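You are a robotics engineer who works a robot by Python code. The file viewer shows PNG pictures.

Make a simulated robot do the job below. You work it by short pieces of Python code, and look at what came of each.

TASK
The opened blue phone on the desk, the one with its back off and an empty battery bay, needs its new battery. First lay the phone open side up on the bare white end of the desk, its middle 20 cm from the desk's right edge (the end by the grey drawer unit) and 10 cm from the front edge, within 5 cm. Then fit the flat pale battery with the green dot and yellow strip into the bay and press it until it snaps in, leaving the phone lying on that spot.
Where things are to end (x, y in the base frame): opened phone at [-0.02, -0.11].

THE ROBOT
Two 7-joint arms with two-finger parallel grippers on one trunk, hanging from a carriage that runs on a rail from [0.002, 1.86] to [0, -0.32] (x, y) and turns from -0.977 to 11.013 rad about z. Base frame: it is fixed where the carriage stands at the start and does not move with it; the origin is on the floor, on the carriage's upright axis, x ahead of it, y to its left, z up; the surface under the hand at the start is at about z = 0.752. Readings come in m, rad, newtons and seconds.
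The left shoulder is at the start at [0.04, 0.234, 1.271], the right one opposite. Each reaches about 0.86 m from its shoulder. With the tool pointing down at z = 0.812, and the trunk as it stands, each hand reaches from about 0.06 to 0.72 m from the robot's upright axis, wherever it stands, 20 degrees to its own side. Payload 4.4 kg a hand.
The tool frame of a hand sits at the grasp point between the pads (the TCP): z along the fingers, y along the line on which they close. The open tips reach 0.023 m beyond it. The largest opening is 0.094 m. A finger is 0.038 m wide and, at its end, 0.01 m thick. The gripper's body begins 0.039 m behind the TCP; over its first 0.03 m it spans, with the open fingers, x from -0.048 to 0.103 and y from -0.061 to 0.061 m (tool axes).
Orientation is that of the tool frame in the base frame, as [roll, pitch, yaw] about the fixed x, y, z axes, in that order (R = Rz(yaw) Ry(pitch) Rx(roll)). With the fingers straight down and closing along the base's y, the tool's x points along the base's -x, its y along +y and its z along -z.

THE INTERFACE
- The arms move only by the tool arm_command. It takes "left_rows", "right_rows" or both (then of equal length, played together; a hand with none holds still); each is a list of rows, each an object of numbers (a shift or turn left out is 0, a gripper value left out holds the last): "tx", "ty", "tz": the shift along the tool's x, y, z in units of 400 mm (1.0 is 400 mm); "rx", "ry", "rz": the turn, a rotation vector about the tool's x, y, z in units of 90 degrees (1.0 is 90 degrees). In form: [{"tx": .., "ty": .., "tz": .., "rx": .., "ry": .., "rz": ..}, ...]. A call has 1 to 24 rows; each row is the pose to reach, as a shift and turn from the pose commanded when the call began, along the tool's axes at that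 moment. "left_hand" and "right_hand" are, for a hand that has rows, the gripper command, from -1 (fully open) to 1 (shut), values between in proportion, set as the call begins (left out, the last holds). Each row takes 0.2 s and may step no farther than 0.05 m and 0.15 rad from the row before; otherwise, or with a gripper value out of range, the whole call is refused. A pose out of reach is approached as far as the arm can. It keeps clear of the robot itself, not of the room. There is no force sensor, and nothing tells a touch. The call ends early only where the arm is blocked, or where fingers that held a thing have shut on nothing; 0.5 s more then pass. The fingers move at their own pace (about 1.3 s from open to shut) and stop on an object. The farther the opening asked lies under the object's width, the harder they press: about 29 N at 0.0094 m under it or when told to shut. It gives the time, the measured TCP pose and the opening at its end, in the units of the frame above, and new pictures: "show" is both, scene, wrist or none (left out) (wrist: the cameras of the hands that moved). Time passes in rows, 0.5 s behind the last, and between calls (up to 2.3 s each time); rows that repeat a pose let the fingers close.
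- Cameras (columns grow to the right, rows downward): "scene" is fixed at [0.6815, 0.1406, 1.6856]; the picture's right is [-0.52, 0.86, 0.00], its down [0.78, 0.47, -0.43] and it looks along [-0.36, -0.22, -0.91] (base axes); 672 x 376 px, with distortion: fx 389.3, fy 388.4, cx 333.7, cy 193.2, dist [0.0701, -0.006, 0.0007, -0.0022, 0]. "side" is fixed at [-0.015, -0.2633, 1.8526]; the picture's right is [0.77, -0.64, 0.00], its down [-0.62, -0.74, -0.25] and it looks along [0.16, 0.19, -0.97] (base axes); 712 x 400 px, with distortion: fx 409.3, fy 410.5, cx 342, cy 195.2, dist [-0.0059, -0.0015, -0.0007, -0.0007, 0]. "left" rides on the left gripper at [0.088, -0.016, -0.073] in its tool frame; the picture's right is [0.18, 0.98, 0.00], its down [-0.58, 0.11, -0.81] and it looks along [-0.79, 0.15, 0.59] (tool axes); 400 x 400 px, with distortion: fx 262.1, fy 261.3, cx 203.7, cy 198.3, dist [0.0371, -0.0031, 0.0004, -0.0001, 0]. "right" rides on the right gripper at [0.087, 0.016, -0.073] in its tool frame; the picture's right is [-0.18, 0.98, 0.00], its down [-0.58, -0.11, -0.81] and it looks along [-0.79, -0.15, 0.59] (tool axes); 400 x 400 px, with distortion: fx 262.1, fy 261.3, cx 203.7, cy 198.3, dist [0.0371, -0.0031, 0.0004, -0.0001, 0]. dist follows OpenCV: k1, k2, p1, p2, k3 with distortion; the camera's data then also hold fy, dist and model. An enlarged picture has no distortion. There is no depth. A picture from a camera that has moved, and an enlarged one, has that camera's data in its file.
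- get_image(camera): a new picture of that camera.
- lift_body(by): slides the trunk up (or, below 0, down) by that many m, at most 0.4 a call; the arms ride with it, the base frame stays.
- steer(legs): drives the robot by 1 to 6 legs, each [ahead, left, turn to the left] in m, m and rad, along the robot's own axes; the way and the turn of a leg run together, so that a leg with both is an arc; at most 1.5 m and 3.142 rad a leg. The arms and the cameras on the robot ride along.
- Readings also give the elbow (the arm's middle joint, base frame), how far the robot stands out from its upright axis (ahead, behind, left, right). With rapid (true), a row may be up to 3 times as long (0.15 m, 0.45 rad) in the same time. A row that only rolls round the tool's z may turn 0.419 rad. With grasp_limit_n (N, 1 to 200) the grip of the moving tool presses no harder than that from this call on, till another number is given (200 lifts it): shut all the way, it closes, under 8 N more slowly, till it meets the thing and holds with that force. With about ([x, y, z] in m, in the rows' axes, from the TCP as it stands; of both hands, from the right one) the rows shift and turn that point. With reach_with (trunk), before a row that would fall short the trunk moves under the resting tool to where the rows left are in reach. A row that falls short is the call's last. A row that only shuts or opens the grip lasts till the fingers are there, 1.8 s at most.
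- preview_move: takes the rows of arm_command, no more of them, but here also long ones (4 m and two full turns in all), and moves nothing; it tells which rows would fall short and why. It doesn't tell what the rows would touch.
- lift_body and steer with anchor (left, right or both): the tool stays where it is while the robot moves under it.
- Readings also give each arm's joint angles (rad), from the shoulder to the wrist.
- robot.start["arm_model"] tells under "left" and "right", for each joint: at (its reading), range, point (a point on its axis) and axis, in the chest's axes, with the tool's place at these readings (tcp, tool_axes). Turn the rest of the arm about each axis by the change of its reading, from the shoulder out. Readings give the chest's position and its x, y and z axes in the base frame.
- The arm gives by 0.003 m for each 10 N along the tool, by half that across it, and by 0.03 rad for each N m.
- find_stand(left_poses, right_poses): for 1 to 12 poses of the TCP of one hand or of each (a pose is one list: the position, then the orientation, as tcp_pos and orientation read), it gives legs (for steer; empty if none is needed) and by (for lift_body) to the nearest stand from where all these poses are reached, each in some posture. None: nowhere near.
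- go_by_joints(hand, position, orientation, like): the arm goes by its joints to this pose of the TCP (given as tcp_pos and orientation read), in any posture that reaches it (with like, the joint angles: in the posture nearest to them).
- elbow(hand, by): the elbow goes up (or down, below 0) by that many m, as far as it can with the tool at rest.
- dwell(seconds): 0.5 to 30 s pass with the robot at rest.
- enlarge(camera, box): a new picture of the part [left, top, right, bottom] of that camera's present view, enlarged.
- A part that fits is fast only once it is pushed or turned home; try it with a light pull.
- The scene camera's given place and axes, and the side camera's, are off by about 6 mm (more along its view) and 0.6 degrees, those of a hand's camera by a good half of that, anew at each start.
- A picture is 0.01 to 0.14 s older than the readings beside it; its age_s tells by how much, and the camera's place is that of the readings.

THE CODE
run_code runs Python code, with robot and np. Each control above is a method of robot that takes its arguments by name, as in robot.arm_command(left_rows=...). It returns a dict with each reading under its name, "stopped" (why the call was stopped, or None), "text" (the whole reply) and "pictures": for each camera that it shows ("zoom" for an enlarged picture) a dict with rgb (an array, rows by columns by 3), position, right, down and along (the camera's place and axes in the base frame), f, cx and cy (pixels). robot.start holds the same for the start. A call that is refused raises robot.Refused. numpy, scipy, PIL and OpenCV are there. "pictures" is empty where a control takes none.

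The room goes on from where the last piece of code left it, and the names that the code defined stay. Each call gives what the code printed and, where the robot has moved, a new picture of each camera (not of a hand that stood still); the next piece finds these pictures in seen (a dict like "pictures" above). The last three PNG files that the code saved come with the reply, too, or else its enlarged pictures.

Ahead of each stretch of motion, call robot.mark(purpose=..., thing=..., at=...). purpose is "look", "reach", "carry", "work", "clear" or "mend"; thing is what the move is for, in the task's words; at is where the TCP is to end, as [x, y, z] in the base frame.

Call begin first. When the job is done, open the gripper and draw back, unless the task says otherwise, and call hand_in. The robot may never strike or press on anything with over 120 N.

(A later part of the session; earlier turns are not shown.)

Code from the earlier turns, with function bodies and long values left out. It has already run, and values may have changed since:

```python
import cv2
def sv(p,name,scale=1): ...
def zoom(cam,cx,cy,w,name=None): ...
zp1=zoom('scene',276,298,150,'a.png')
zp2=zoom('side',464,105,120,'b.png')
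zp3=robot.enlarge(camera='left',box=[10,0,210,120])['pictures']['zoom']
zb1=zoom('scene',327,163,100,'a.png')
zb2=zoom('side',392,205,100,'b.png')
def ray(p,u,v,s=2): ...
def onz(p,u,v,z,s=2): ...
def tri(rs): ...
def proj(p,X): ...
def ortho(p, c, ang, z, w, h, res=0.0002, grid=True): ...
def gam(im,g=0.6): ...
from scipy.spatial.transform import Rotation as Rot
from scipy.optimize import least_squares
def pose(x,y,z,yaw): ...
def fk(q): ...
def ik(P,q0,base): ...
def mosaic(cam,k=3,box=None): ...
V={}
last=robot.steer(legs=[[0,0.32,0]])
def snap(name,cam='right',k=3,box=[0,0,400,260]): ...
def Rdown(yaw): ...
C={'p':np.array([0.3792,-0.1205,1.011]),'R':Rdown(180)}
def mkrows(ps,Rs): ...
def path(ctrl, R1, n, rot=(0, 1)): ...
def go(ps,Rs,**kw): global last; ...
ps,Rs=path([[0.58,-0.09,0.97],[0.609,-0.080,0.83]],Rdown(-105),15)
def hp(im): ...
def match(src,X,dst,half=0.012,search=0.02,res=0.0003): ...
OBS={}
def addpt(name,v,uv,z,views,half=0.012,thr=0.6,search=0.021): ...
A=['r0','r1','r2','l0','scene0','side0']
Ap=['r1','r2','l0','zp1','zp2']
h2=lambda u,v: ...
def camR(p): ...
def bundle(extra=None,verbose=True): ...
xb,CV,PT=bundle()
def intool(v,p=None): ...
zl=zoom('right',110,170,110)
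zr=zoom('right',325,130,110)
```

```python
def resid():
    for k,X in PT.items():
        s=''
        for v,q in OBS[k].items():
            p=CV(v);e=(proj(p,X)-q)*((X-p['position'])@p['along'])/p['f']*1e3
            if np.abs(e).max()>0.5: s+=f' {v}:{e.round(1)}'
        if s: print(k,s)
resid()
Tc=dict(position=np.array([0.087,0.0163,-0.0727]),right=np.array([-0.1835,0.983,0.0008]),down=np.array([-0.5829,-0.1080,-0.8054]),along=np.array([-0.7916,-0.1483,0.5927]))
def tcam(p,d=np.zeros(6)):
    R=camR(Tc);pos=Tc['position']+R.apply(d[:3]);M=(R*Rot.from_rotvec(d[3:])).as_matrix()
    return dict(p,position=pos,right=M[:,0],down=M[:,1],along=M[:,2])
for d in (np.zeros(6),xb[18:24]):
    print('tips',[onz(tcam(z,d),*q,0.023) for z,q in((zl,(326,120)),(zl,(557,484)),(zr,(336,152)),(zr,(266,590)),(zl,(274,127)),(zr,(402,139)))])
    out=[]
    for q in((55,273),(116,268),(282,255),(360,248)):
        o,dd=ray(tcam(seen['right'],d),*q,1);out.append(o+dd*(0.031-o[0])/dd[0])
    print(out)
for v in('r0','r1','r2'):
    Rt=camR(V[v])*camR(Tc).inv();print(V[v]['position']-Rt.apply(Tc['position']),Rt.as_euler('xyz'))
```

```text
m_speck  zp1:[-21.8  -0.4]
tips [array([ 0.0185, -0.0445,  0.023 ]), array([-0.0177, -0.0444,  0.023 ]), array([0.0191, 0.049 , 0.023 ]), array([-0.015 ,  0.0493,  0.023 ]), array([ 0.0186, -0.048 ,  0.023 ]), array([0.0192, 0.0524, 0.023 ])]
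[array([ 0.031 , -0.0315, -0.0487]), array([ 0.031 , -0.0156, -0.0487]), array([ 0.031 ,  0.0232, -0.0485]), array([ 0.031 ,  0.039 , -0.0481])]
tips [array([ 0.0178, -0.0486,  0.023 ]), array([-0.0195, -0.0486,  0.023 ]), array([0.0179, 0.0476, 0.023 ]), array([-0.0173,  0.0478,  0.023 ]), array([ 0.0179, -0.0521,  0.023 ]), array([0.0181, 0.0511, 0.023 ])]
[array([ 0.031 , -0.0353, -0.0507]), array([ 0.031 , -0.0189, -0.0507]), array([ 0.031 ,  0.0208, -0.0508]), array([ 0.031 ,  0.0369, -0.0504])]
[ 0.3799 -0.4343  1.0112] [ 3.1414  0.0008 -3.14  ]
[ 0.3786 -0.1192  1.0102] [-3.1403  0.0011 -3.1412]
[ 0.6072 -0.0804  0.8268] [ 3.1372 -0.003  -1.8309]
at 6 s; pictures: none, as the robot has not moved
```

```python
del OBS['m_speck']['zp1']
rawR=dict(seen['right'])
def fing(d):
    T=[onz(tcam(z,d),*q,0.023) for z,q in((zl,(326,120)),(zl,(557,484)),(zr,(336,152)),(zl,(274,127)),(zr,(402,139)))]
    return T
def extra(x,corr,X):
    T=fing(x[18:24])
    return np.array([(T[0][0]+T[1][0])/0.0008,(T[0][0]-T[2][0])/0.0003,(T[0][1]-T[1][1])/0.0003,(T[0][1]+T[2][1])/0.0004,(T[3][1]+T[4][1])/0.0004,(T[3][0]-T[4][0])/0.0003,(T[2][1]-T[0][1]-0.0952)/0.0008])
xb,CV,PT=bundle(extra);resid();print(fing(xb[18:24]))
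a=np.radians(-15);c=(0.614,-0.072)
sv(gam(np.hstack([ortho(CV(v),c,a,0.760,0.11,0.19) for v in('zp1','r1','r2')])),'a.png')
```

```text
cost 35.91276526230949 101 mat z 0.7505613425744934 0.001105506130261358
scene [-0.0008  0.0019  0.0107 -0.0035 -0.0102 -0.0059] [0.0022 0.0022 0.0021 0.002  0.0022 0.0018]
side [ 0.0026 -0.0009  0.0026 -0.0013 -0.004   0.0044] [0.0023 0.0022 0.0025 0.0018 0.0021 0.0016]
left [ 0.0005 -0.0007  0.001  -0.      0.0018 -0.0011] [0.0013 0.0014 0.0014 0.0029 0.0026 0.0025]
right [-0.0024  0.0008 -0.0018 -0.0025 -0.0002  0.0055] [0.0003 0.0004 0.0008 0.0018 0.002  0.0014]
l0 [-0.      0.0001 -0.0001  0.     -0.      0.0003] 
r0 [-0.0007 -0.0006 -0.0002 -0.0005  0.0004 -0.0003] 
r1 [ 0.0002  0.0002 -0.0004  0.0012 -0.001  -0.0002] 
r2 [ 0.0005  0.0004  0.0009 -0.0002 -0.0004  0.0003] 
m_wc [ 0.4698 -0.192   0.7506]
m_w3 [ 0.4498 -0.1067  0.7506]
m_w4 [ 0.5157 -0.1166  0.7506]
m_w5 [ 0.5558 -0.1697  0.7505]
m_speck [ 0.6953 -0.1408  0.7506]
m_scr [ 0.7147 -0.0944  0.7505]
p_gold [ 0.6011 -0.1102  0.7542]
p_osq [ 0.6353 -0.0417  0.7532]
p_shield [ 0.6375 -0.0257  0.7537]
p_screw [ 0.622  -0.1421  0.7604]
p_wb [ 0.5736 -0.1281  0.7594]
d1 [ 0.3895 -0.2923  0.7535]
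d2 [ 0.4268 -0.3305  0.7534]
d3 [ 0.4323 -0.3604  0.7537]
d4 [ 0.4342 -0.2354  0.7535]
m_lime [ 0.7003 -0.3596  0.7505]
pl [ 0.5804 -0.3859  0.7585]
m_lem [ 0.4085 -0.4386  0.7506]
b_dot [ 0.2358 -0.1618  0.7549]
m_or [ 0.265  -0.2568  0.7505]
cloth [ 0.3056 -0.4248  0.752 ]
board [ 0.0232 -0.3277  0.7499]
pin [ 0.8159 -0.2198  0.7716]
p_g3 [ 0.609  -0.1122  0.7546]
[array([ 0.0185, -0.0477,  0.023 ]), array([-0.0185, -0.0477,  0.023 ]), array([0.0185, 0.0477, 0.023 ]), array([ 0.0186, -0.0512,  0.023 ]), array([0.0187, 0.0512, 0.023 ])]
at 6 s; pictures: a.png
```

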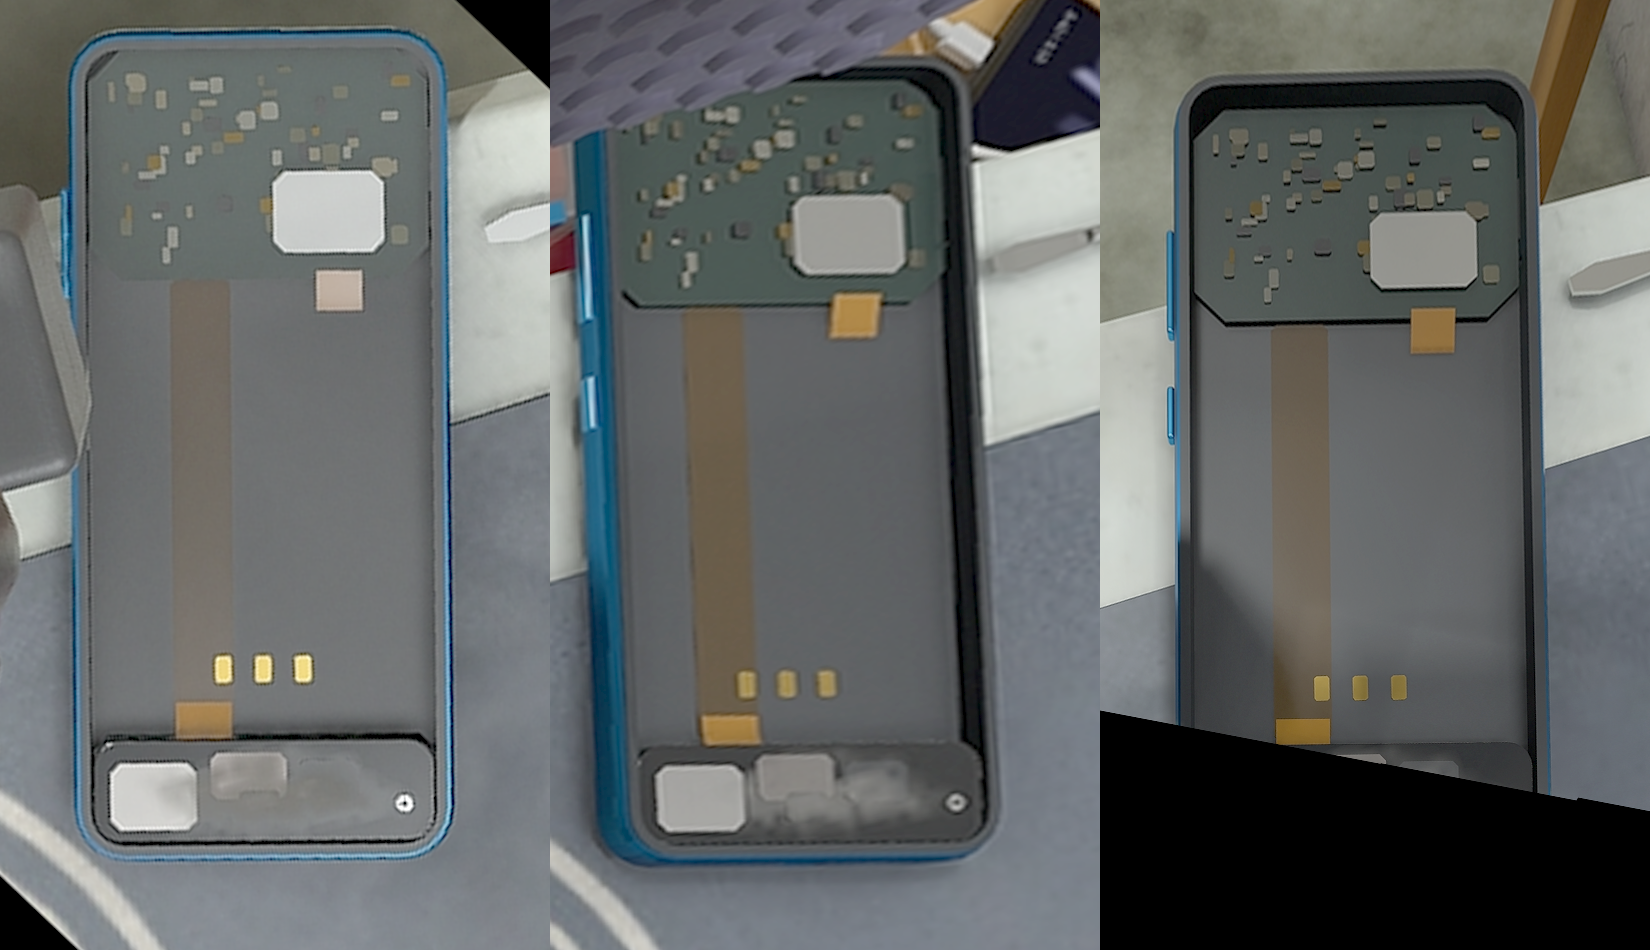

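```python
robot.mark(purpose="reach",thing="opened blue phone",at=[0.6095,-0.0787,0.776])
ps,Rs=path([[0.611,-0.0787,0.80],[0.611,-0.0787,0.7778]],Rdown(-104.7),6)
go(ps,Rs)
sv(gam(snap('r3')['rgb'],0.7),'a.png')
```

```text
stopped None t 7.6 cmd [ 0.611  -0.0787  0.7778] tcp [0.6113, -0.0791, 0.7778] ori [3.136, -0.003, -1.83] w 0.0941 q [0.838, 0.49, -0.878, 0.689, 0.948, -1.262, -1.241] elbow [0.3073, -0.0742, 1.0593] chest [0.0004, 0.316, 1.2708]
at 8 s; pictures: scene, right, side, a.png
```

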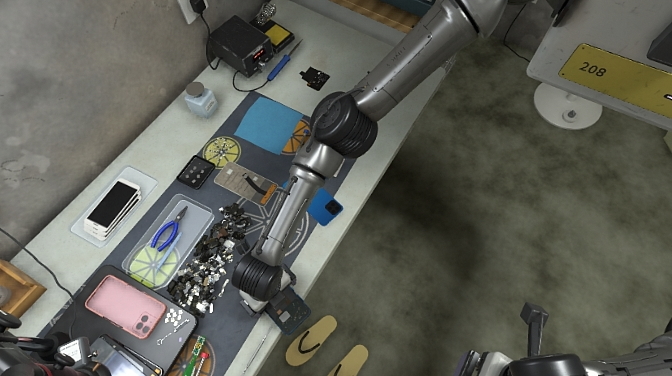

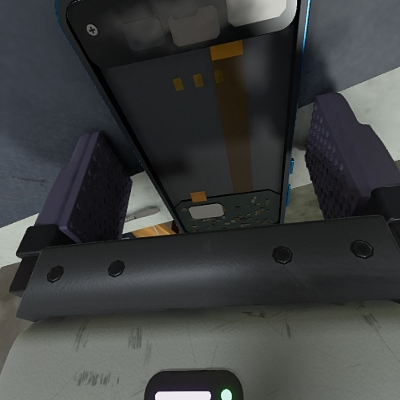

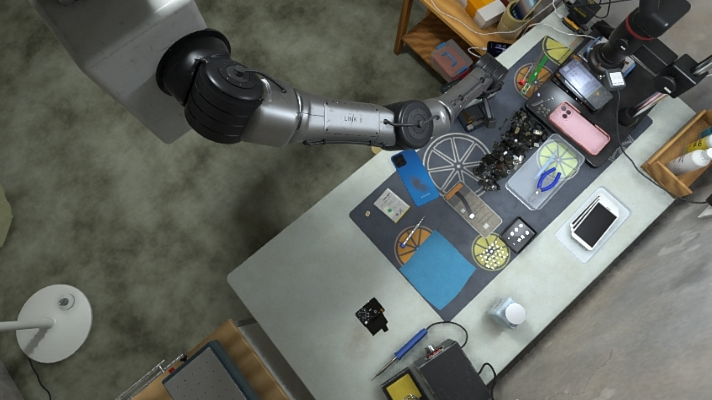

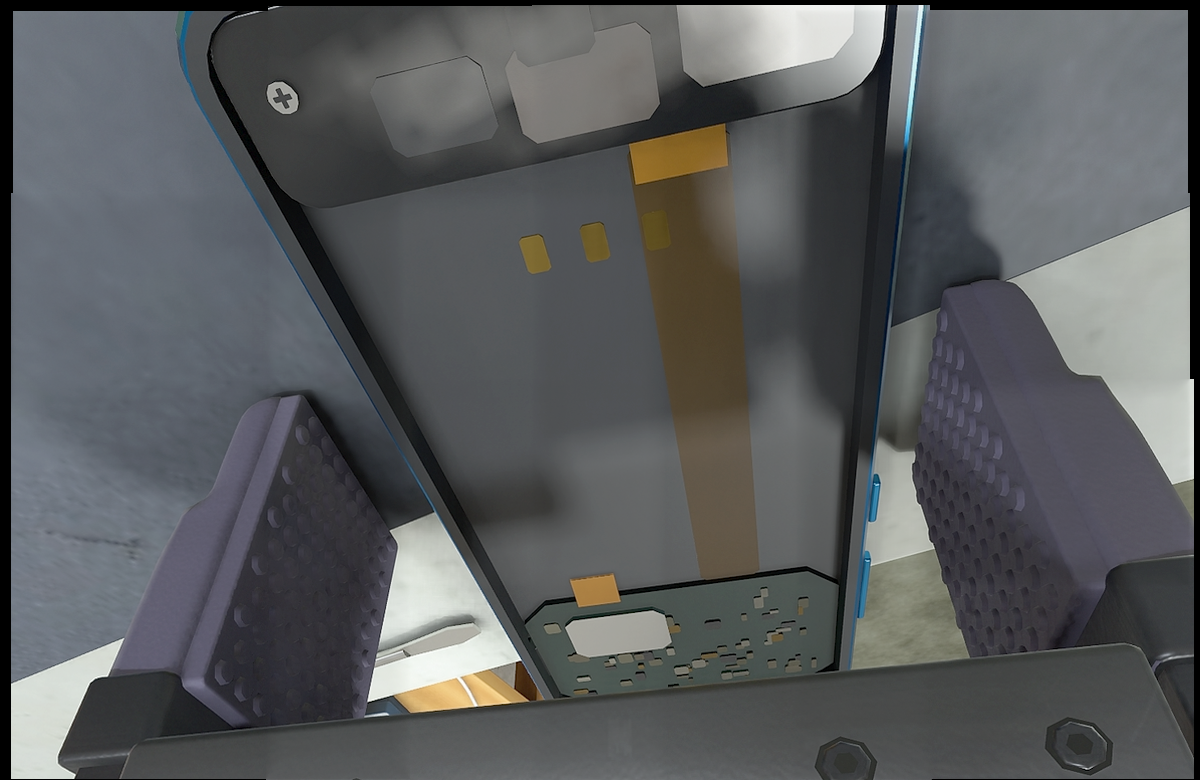

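```python
def addview(v,names,half=0.009,srcs=('r2','r1','zp2'),search=0.007,thr=0.55):
    for k in names:
        s=[a for a in srcs if a in OBS[k]][0]
        X=onz(V[s],*OBS[k][s],PT[k][2],1)
        q,m=match(V[s],X,V[v],half,search);print(k,q,m)
        if m>thr: OBS[k][v]=q
addview('r3',['m_scr'],0.006,search=0.009)
OBS['p_gold']['r3']=np.array([595.,242]);OBS['p_g3']['r3']=np.array([535.,253.5]);OBS['p_screw']['r3']=np.array([282.7,97.5]);OBS['p_osq']['r3']=np.array([595.5,590.5]);OBS['p_shield']['r3']=np.array([618.5,634.5])
xb,CV,PT=bundle(extra,False);resid()
def toolpose(v):
    p=CV(v);t=tcam(p,xb[18:24]);Rt=camR(p)*camR(t).inv();return p['position']-Rt.apply(t['position']),Rt
tp,tR=toolpose('r3');print(tp,tR.as_euler('xyz'))
for k in PT:
    if k[0]=='p' or k=='m_scr': print(k,PT[k],tR.inv().apply(PT[k]-tp))
t=tcam(V['r3'],xb[18:24])
print([onz(t,*q,0.0175,1) for q in((432,508),(300,280),(880,440),(905,160))], onz(t,875,475,0.021,1))
```

```text
m_scr [113.7204 541.133 ] 0.9775490164756775
cost 39.72362652145818 113 mat z 0.7508826922119322 0.0009646292623403214
scene [-0.0007  0.002   0.011  -0.0034 -0.0101 -0.0059] [0.0022 0.0022 0.0019 0.002  0.0022 0.0017]
side [ 0.0028 -0.0008  0.0028 -0.001  -0.0043  0.0044] [0.0023 0.0022 0.0024 0.0018 0.002  0.0016]
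left [ 0.0006 -0.0006  0.0008 -0.0002  0.002  -0.0008] [0.0012 0.0014 0.0014 0.0029 0.0026 0.0025]
right [-0.0025  0.0009 -0.0019 -0.0022  0.0006  0.0058] [0.0003 0.0004 0.0008 0.0017 0.0019 0.0014]
l0 [-0.      0.0001 -0.0001  0.0001 -0.      0.0003] 
r0 [-0.0007 -0.0005 -0.0002 -0.0004  0.0003 -0.0004] 
r1 [ 0.0002  0.0002 -0.0003  0.0012 -0.0011 -0.0004] 
r2 [ 0.0003  0.0006  0.0012 -0.     -0.0004  0.0004] 
r3 [ 0.0001 -0.0003 -0.0004 -0.0004  0.0002  0.0003] 
[ 0.612  -0.0771  0.7767] [ 3.1388  0.0001 -1.8293]
m_scr [ 0.7144 -0.0942  0.7508] [-0.0097 -0.1035  0.0256]
p_gold [ 0.6009 -0.11    0.7544] [0.0347 0.0022 0.0222]
p_osq [ 0.635  -0.0415  0.7536] [-0.0403 -0.0133  0.023 ]
p_shield [ 0.6372 -0.0255  0.7543] [-0.0563 -0.0113  0.0224]
p_screw [ 0.6217 -0.1418  0.7608] [ 0.06   -0.0259  0.0158]
p_wb [ 0.5734 -0.1279  0.7597] [0.059  0.0242 0.017 ]
pl [ 0.5802 -0.3855  0.7588] [ 0.3063 -0.0482  0.0177]
pin [ 0.8155 -0.2195  0.7719] [ 0.0856 -0.2332  0.0041]
p_g3 [ 0.6088 -0.1121  0.7548] [ 0.0346 -0.0059  0.0219]
[array([-0.0043, -0.0345,  0.0175]), array([ 0.0395, -0.0353,  0.0175]), array([-0.0029,  0.0399,  0.0175]), array([0.0403, 0.0391, 0.0175])] [-0.0144  0.0407  0.021 ]
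at 8 s; pictures: none, as the robot has not moved
```

```python
p=C['p']+C['R'].apply([0.004,0.002,0.0012])
robot.mark(purpose="reach",thing="opened blue phone",at=p.tolist())
go([p],[C['R']])
go([p]*2,[C['R']]*2,right_hand=1,grasp_limit_n=22)
sv(gam(snap('r4')['rgb'],0.7),'a.png')
```

```text
stopped None t 8.1 cmd [ 0.6081 -0.0821  0.7766] tcp [0.6079, -0.0821, 0.7761] ori [3.138, -0.003, -1.83] w 0.0941 q [0.829, 0.503, -0.876, 0.703, 0.949, -1.26, -1.241] elbow [0.3055, -0.0761, 1.0579] chest [0.0004, 0.3159, 1.2708]
stopped None t 9.5 cmd [ 0.6081 -0.0821  0.7766] tcp [0.6081, -0.0819, 0.776] ori [3.138, -0.003, -1.83] w 0.0755 q [0.829, 0.503, -0.874, 0.703, 0.949, -1.26, -1.243] elbow [0.306, -0.0759, 1.0548] chest [0.0005, 0.316, 1.2708]
at 10 s; pictures: scene, right, side, a.png
```

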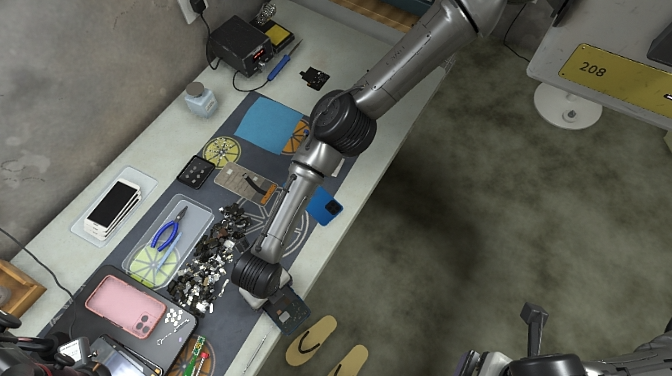

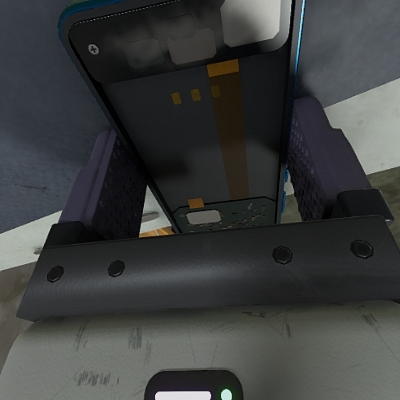

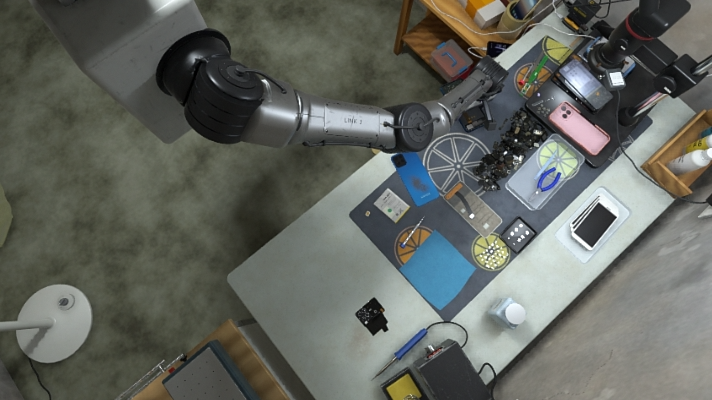

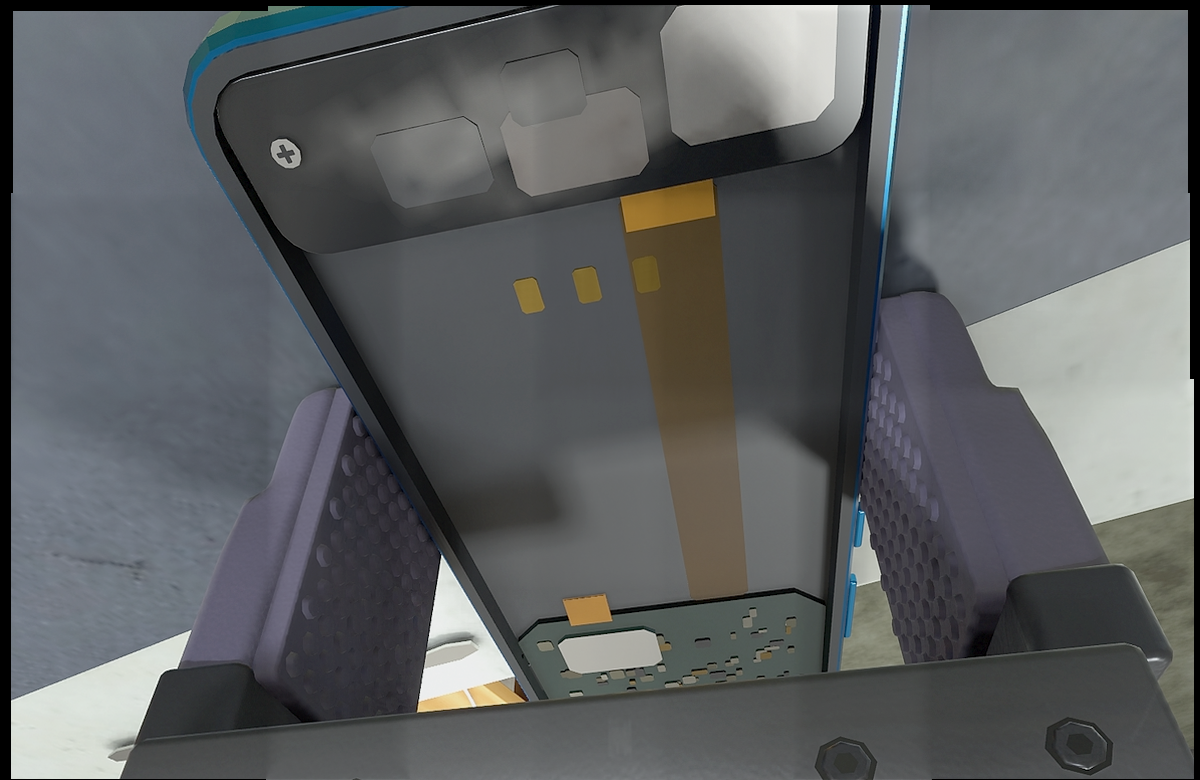

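```python
robot.mark(purpose="carry",thing="opened blue phone",at=[-0.02,-0.1245,0.774])
Rpl=Rdown(-90)*Rot.from_rotvec([0,np.radians(-2.1),0])
p0=C['p']
ps,Rs=path([p0+[0,0,0.09],p0+[0,0,0.10],[0.3,-0.1,0.84],[-0.02,-0.1245,0.86],[-0.02,-0.1245,0.85],[-0.02,-0.1245,0.795]],Rpl,24,rot=(0.1,0.95))
print(np.array(ps)[::2], np.linalg.norm(np.diff(ps,axis=0),axis=1).max())
pv=robot.preview_move(right_rows=mkrows(ps,Rs));print(pv['text'])
if 'every row is in reach' in pv['text']:
    go(ps,Rs)
    sv(gam(snap('r5')['rgb'],0.7),'a.png')
```

```text
[[ 0.608  -0.0821  0.7796]
 [ 0.607  -0.0821  0.8034]
 [ 0.5819 -0.0837  0.8392]
 [ 0.5186 -0.0876  0.8528]
 [ 0.4391 -0.0927  0.8562]
 [ 0.3503 -0.0986  0.8559]
 [ 0.2585 -0.1048  0.8541]
 [ 0.1698 -0.1109  0.8513]
 [ 0.0903 -0.1165  0.8471]
 [ 0.0258 -0.1211  0.8396]
 [-0.015  -0.1241  0.8209]
 [-0.02   -0.1245  0.798 ]] 0.046048638783306
every row is in reach
stopped stopped in row 9 (right hand): the held thing left the tool; the commanded pose is now the measured one t 12.0 cmd [-0.02   -0.1245  0.795 ] tcp [0.461, -0.0907, 0.8526] ori [3.141, 0.005, -1.78] w 0.0492 q [0.503, 0.983, -0.813, 1.642, 1.044, -1.403, -0.876] elbow [0.167, -0.2165, 1.0813] chest [0.0011, 0.3174, 1.2718]
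at 13 s; pictures: scene, right, side, a.png
```

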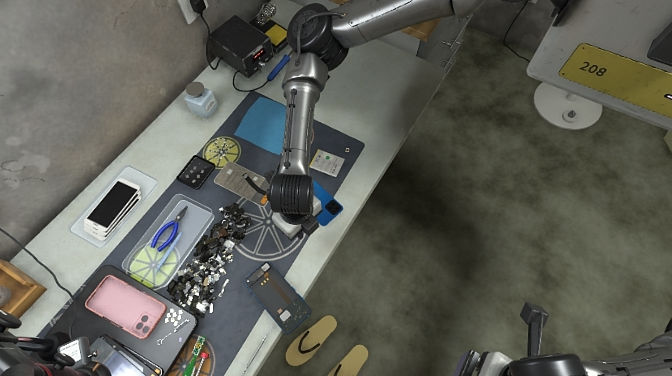

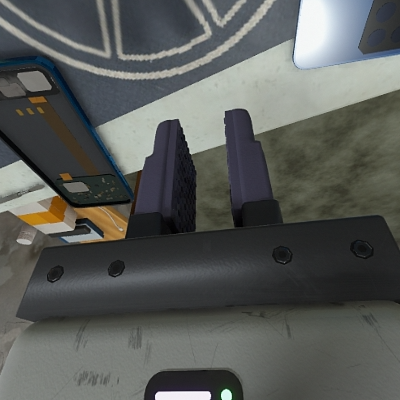

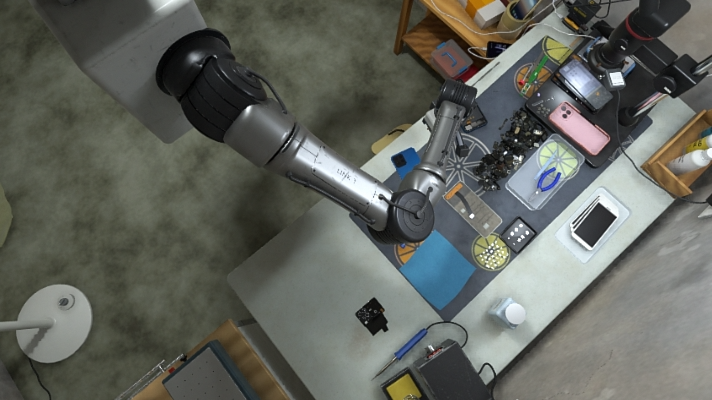

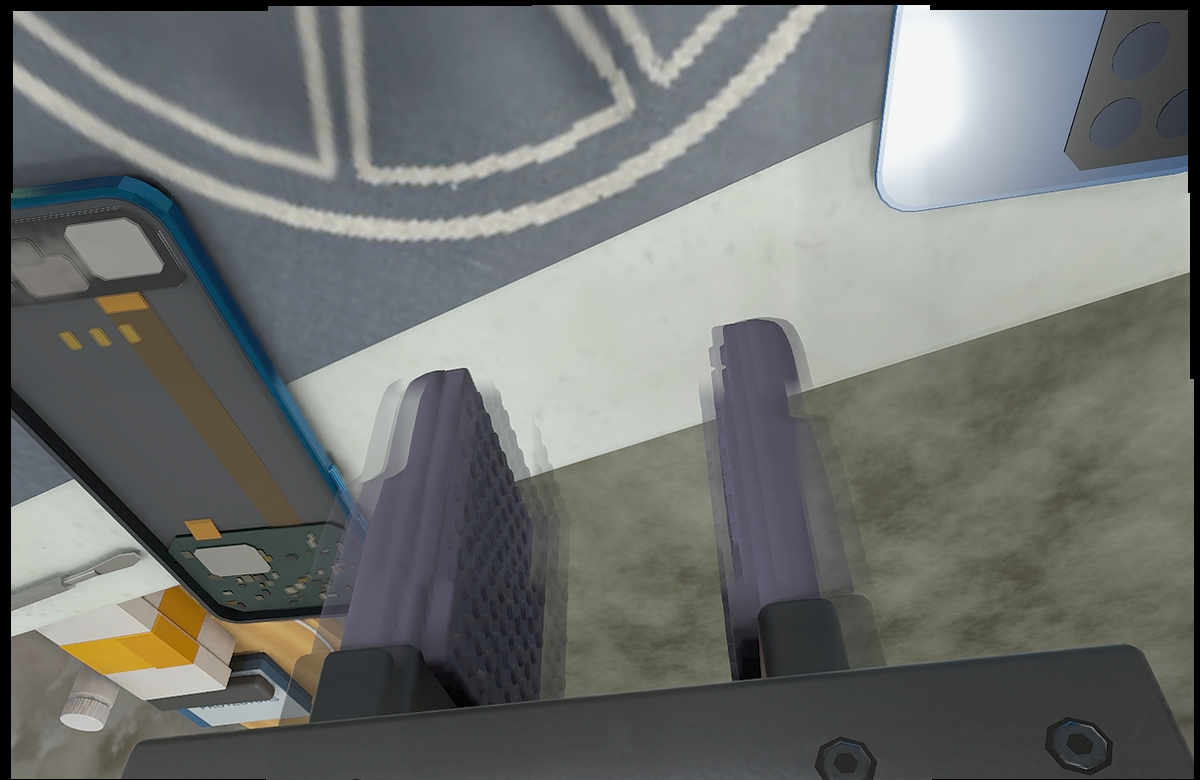

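```python
C['p']=np.array(last['right_tcp_pos']);C['R']=Rot.from_euler('xyz',last['right_orientation'])
print(last['text'])
snap('r5')
V['zp4']=dict(zoom('scene',276,298,150),cam='scene')
addview('r5',['m_w3','m_w4'],0.009,search=0.009)
xb,CV,PT=bundle(extra,False);resid()
a=np.radians(-15);c=(0.614,-0.072)
sv(gam(np.hstack([ortho(CV(v),c,a,0.757,0.11,0.19) for v in('zp1','zp4','r5')])),'a.png')
z5=zoom('right',60,85,80);z6=zoom('right',100,150,80)
sv(gam(np.hstack([z5['rgb'],z6['rgb']]),0.55),'b.png',2)
sv(gam(V['r5']['rgb'],0.7),'c.png')
```

```text
time: 12.0
left_tcp_pos: [0.5666, 0.3444, 1.0236]
left_orientation: [-3.141, 0.001, 3.14]
left_grip_width: 0.0942
left_joint angles: [0.942, 0.101, -0.808, 1.422, 0.763, -2.009, 0.876]
left_elbow: [0.3561, 0.5683, 1.0689]
right_tcp_pos: [0.461, -0.0907, 0.8526]
right_orientation: [3.141, 0.005, -1.78]
right_grip_width: 0.0492
right_joint angles: [0.503, 0.983, -0.813, 1.642, 1.044, -1.403, -0.876]
right_elbow: [0.167, -0.2165, 1.0813]
right joints allow a turn about the tool's z of: [5.236, -2.094]
trunk travel left (down, up): [-0.488, 0.282]
robot x, y, heading: [0.0012, 0.3166, -0.003]
stands out: [0.622, 0.094, 0.327, 0.614]
chest position: [0.0011, 0.3174, 1.2718]
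chest axes: [[1.0, -0.0014, -0.0003], [0.0014, 1.0, -0.0001], [0.0003, 0.0001, 1.0]]
stopped in row 9 (right hand): the held thing left the tool; the commanded pose is now the measured one
m_w3 [644.0178  95.8088] 0.9741994738578796
m_w4 [346.0407 178.2477] 0.9972960948944092
cost 41.66752028687476 117 mat z 0.7505840167349779 0.0009290733546389809
scene [-0.0007  0.0023  0.0112 -0.0034 -0.0103 -0.006 ] [0.0022 0.0022 0.0019 0.002  0.0022 0.0017]
side [ 0.0032 -0.0008  0.0031 -0.001  -0.0044  0.0043] [0.0023 0.0022 0.0023 0.0018 0.002  0.0015]
left [ 0.0005 -0.0007  0.0012 -0.0001  0.0021 -0.0008] [0.0012 0.0013 0.0014 0.0029 0.0026 0.0025]
right [-0.0025  0.0009 -0.0016 -0.0021  0.0007  0.0059] [0.0003 0.0004 0.0008 0.0017 0.0019 0.0014]
l0 [-0.      0.0001 -0.0001  0.0001 -0.      0.0003] 
r0 [-0.0006 -0.0005 -0.0003 -0.0004  0.0003 -0.0004] 
r1 [ 0.0003  0.0001 -0.0004  0.0012 -0.0011 -0.0004] 
r2 [ 0.0005  0.0004  0.0011 -0.     -0.0004  0.0003] 
r3 [ 0.0003 -0.0005 -0.0005 -0.0004  0.0002  0.0003] 
r5 [-0.0006  0.0004  0.0003  0.0001  0.0002 -0.    ]
at 13 s; pictures: a.png, b.png, c.png
```

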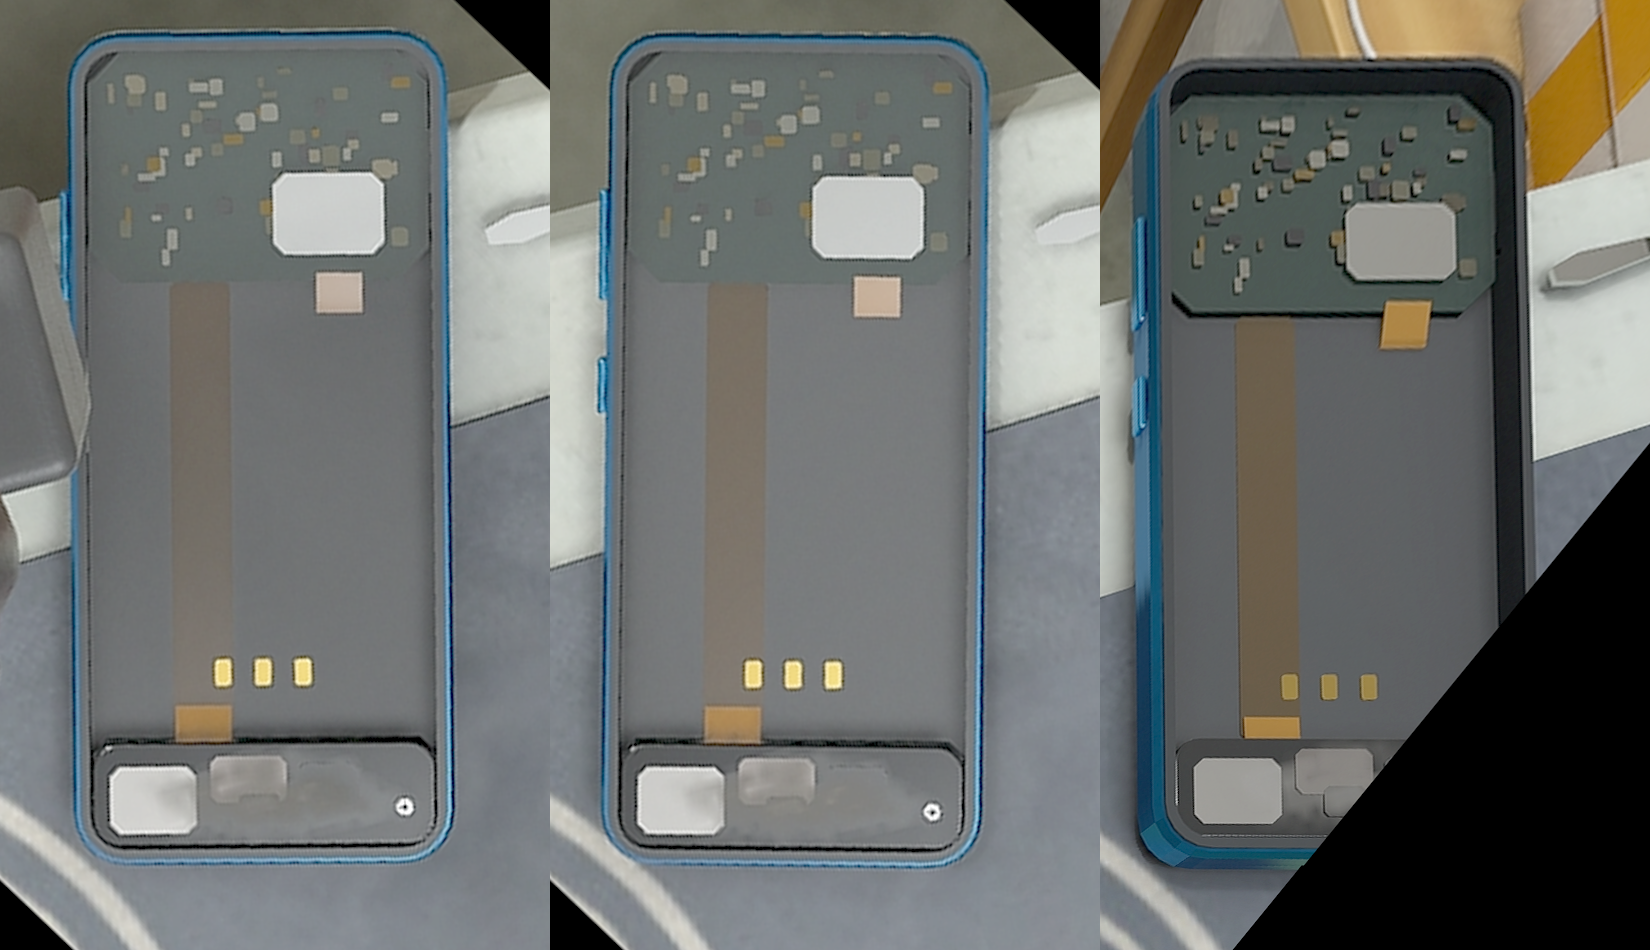

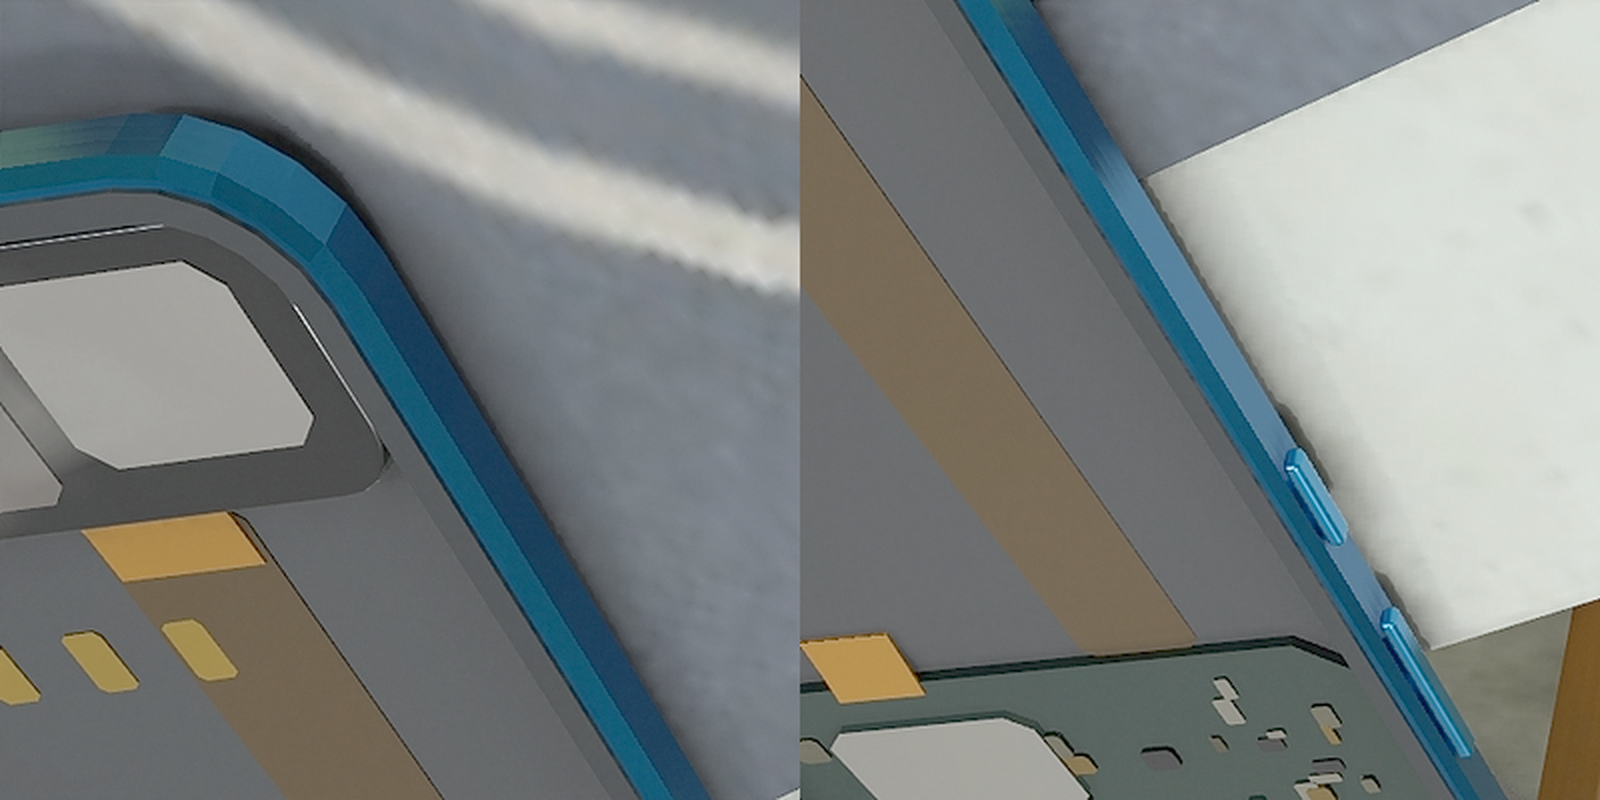

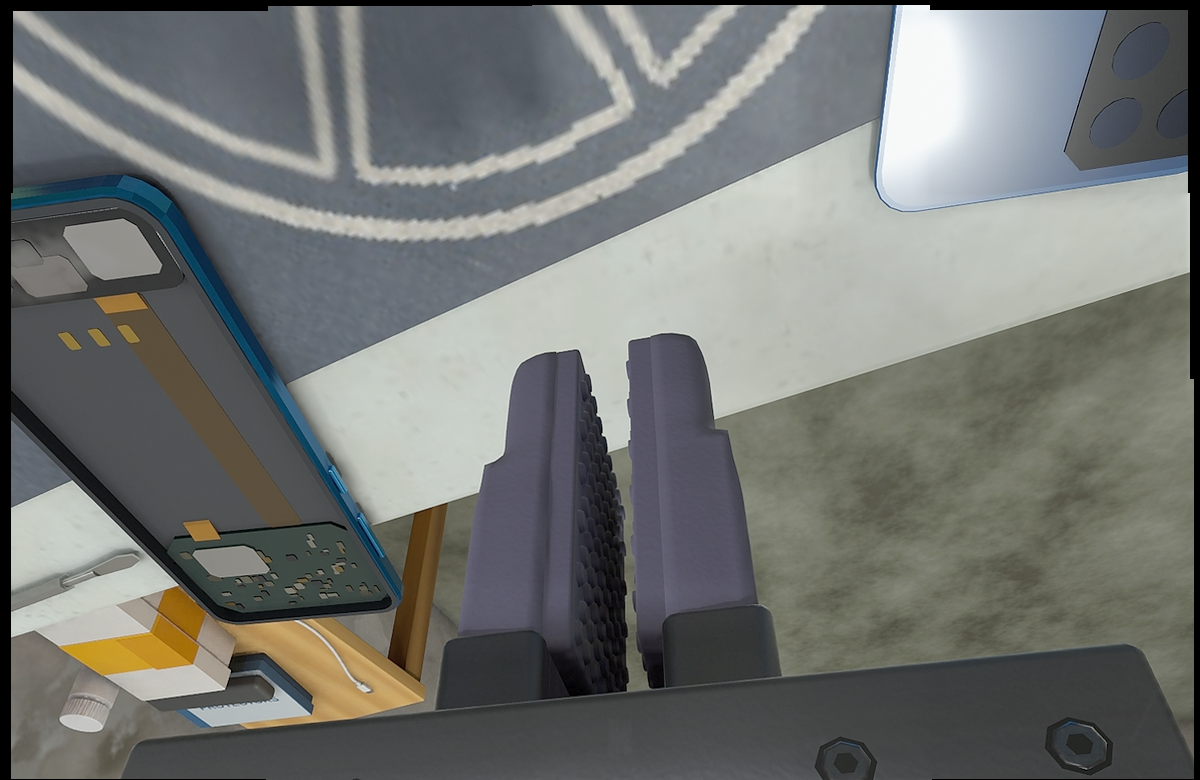

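```python
def pnp(v,obs,cam=None,ref=None):
    t=cam or tcam(V[v],xb[18:24]);ks=list(obs);X=np.array([ref[k] for k in ks]);uv=np.array([obs[k] for k in ks],float)
    s=least_squares(lambda x:(proj(t,Rot.from_rotvec(x[3:]).apply(X)+x[:3])-uv).ravel(),np.zeros(6),x_scale=1e-3)
    return s.x,s.fun
tp,tR=toolpose('r3');ref={k:tR.inv().apply(PT[k]-tp) for k in PT}
x,f=pnp('r4',{'p_screw':(286,153),'p_gold':(587,285),'p_g3':(529,295.5),'p_osq':(587.5,610),'p_shield':(610,652)},ref=ref);print(x,f)
for v in('r3','r4','r5'): print(v,toolpose(v)[0],toolpose(v)[1].as_euler('xyz'),V[v]['read']['right_tcp_pos'])
X=onz(V['r3'],*OBS['m_scr']['r3'],PT['m_scr'][2],1);q,m=match(V['r3'],X,V['r4'],0.006,0.008);print(q,m,onz(CV('r4'),*q,PT['m_scr'][2],1),PT['m_scr'])
im=gam(V['r4']['rgb'],0.6)
sv(np.hstack([im[340:640,250:500],im[270:570,780:1030]]),'a.png',3)
# side profile: view onto the vertical plane of the button side
def planeview(p,o,u,v,w,h,res):
    a=(np.arange(int(w/res))-w/res/2)*res;b=-(np.arange(int(h/res))-h/res/2)*res
    q=proj(p,np.asarray(o)+a[None,:,None]*np.asarray(u)+b[:,None,None]*np.asarray(v)).astype(np.float32)
    return cv2.remap(p['rgb'],q[...,0],q[...,1],cv2.INTER_CUBIC)
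def o2w(c,ang,px,py,w=0.11,h=0.19,res=0.0002):
    u=np.array([np.cos(ang),np.sin(ang)]); v=np.array([-np.sin(ang),np.cos(ang)])
    return np.array(c[:2])+(px*res-w/2)*u-(py*res-h/2)*v
e1=o2w(c,a,608-550,100);e2=o2w(c,a,602-550,800);print(e1,e2)
d=np.r_[(e1-e2)/np.linalg.norm(e1-e2),0]
im=gam(planeview(CV('r5'),np.r_[(e1+e2)/2,0.755],d,[0,0,0.25],0.18,0.08,0.00012),0.6).copy()
for z in np.arange(0.746,0.765,0.002):
    y=int(im.shape[0]/2-(z-0.755)/0.25/0.00012);cv2.line(im,(0,y),(im.shape[1],y),(255,0,0),1);cv2.putText(im,f'{z:.3f}',(0,y),0,0.5,(255,255,0))
sv(im,'b.png')
```

```text
[-0.0051 -0.0023 -0.0009  0.0073 -0.0048  0.008 ] [ 0.1613 -0.2729  0.1948 -0.5552 -0.4702  0.9456 -0.0234  0.3273  0.1475
 -0.4271]
r3 [ 0.6121 -0.0773  0.7766] [ 3.1388  0.0001 -1.8293] [0.6113, -0.0791, 0.7778]
r4 [ 0.6085 -0.0812  0.7745] [ 3.1381 -0.0006 -1.8307] [0.6081, -0.0819, 0.776]
r5 [ 0.4625 -0.0898  0.8509] [ 3.1405  0.0073 -1.778 ] [0.461, -0.0907, 0.8526]
[119.0678 563.0292] 0.976439356803894 [ 0.713  -0.0946  0.7505] [ 0.7147 -0.0941  0.7505]
[0.5915 0.0117] [ 0.5541 -0.1232]
at 13 s; pictures: a.png, b.png
```

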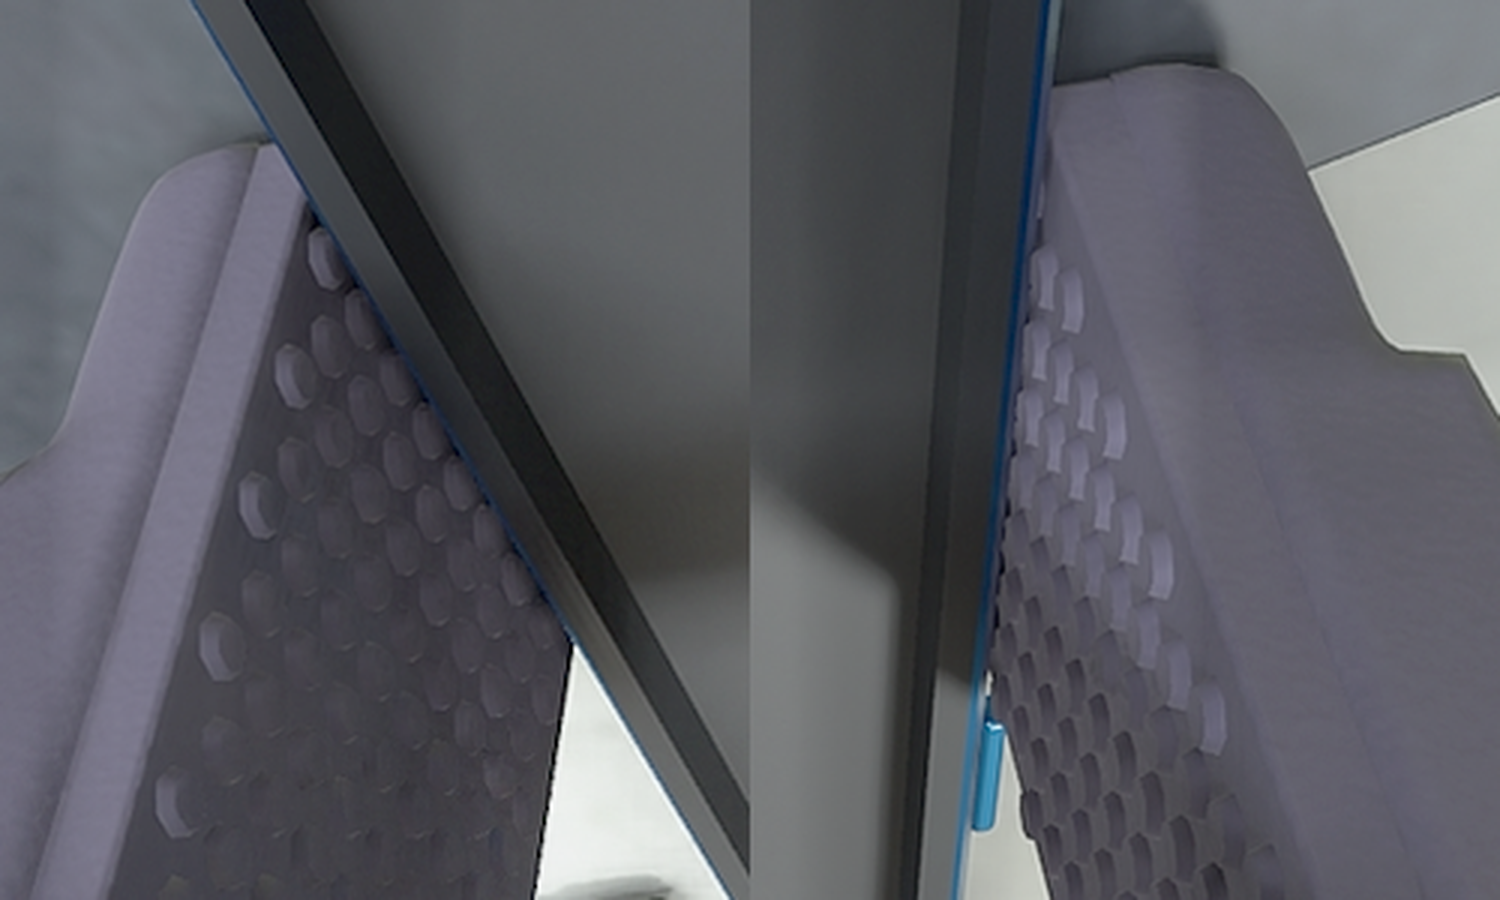

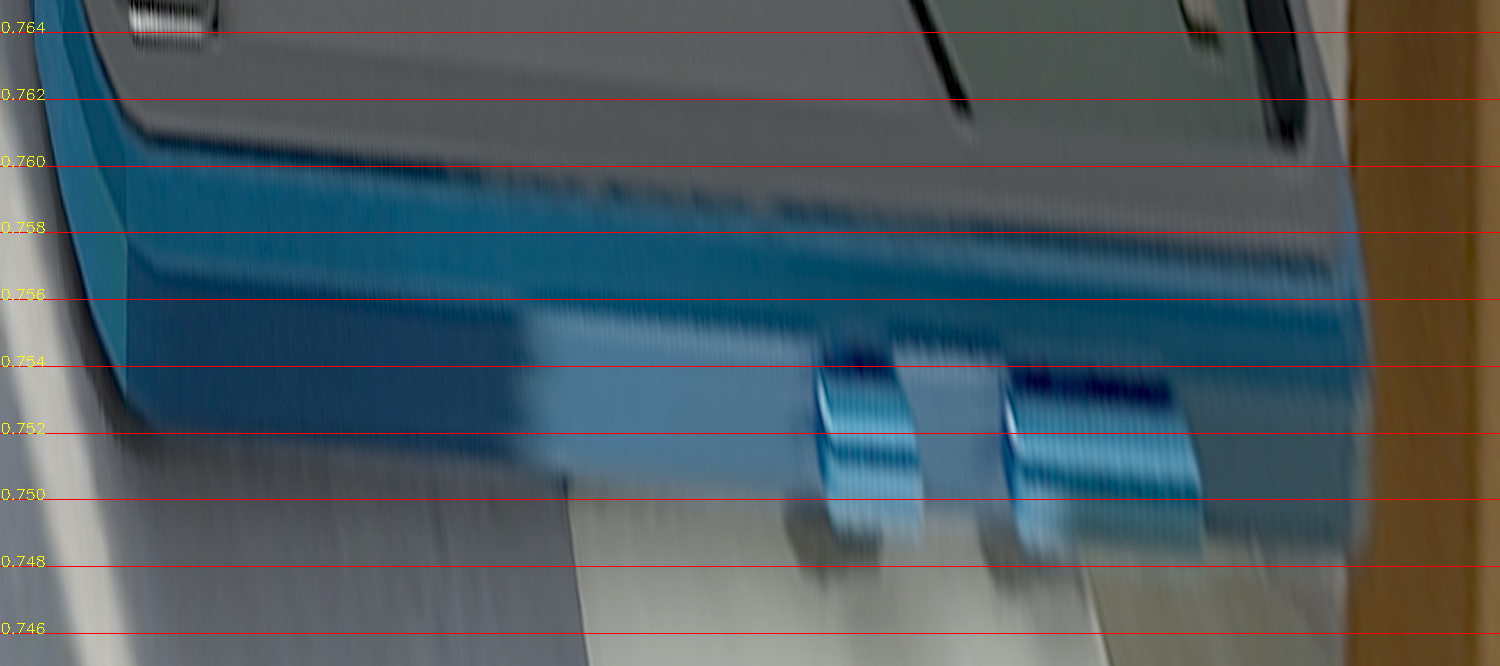

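```python
g=np.array([0.6061,-0.0773,0.7745])
robot.mark(purpose="mend",thing="opened blue phone",at=g.tolist())
ps,Rs=path([[0.60,-0.078,0.85],g+[0,0,0.07],g+[0,0,0.05],g],Rdown(-105.5),15,rot=(0,0.7))
print(np.array(ps))
go(ps,Rs,right_hand=-1,grasp_limit_n=200)
sv(gam(snap('r6')['rgb'],0.7),'a.png')
```

```text
[[ 0.4632 -0.0905  0.8526]
 [ 0.4697 -0.0899  0.8524]
 [ 0.4803 -0.0889  0.8522]
 [ 0.4944 -0.0876  0.8518]
 [ 0.5114 -0.0861  0.8513]
 [ 0.5306 -0.0843  0.8503]
 [ 0.5512 -0.0824  0.8488]
 [ 0.5721 -0.0805  0.846 ]
 [ 0.5916 -0.0787  0.8397]
 [ 0.6033 -0.0776  0.8249]
 [ 0.6057 -0.0773  0.808 ]
 [ 0.6061 -0.0773  0.7938]
 [ 0.6061 -0.0773  0.7833]
 [ 0.6061 -0.0773  0.7767]
 [ 0.6061 -0.0773  0.7745]]
stopped None t 16.6 cmd [ 0.6061 -0.0773  0.7745] tcp [0.6048, -0.0778, 0.7749] ori [-3.141, -0.001, -1.837] w 0.0937 q [0.819, 0.504, -0.873, 0.721, 0.944, -1.26, -1.222] elbow [0.3039, -0.079, 1.0567] chest [0.0014, 0.3175, 1.2718]
at 17 s; pictures: scene, right, side, a.png
```

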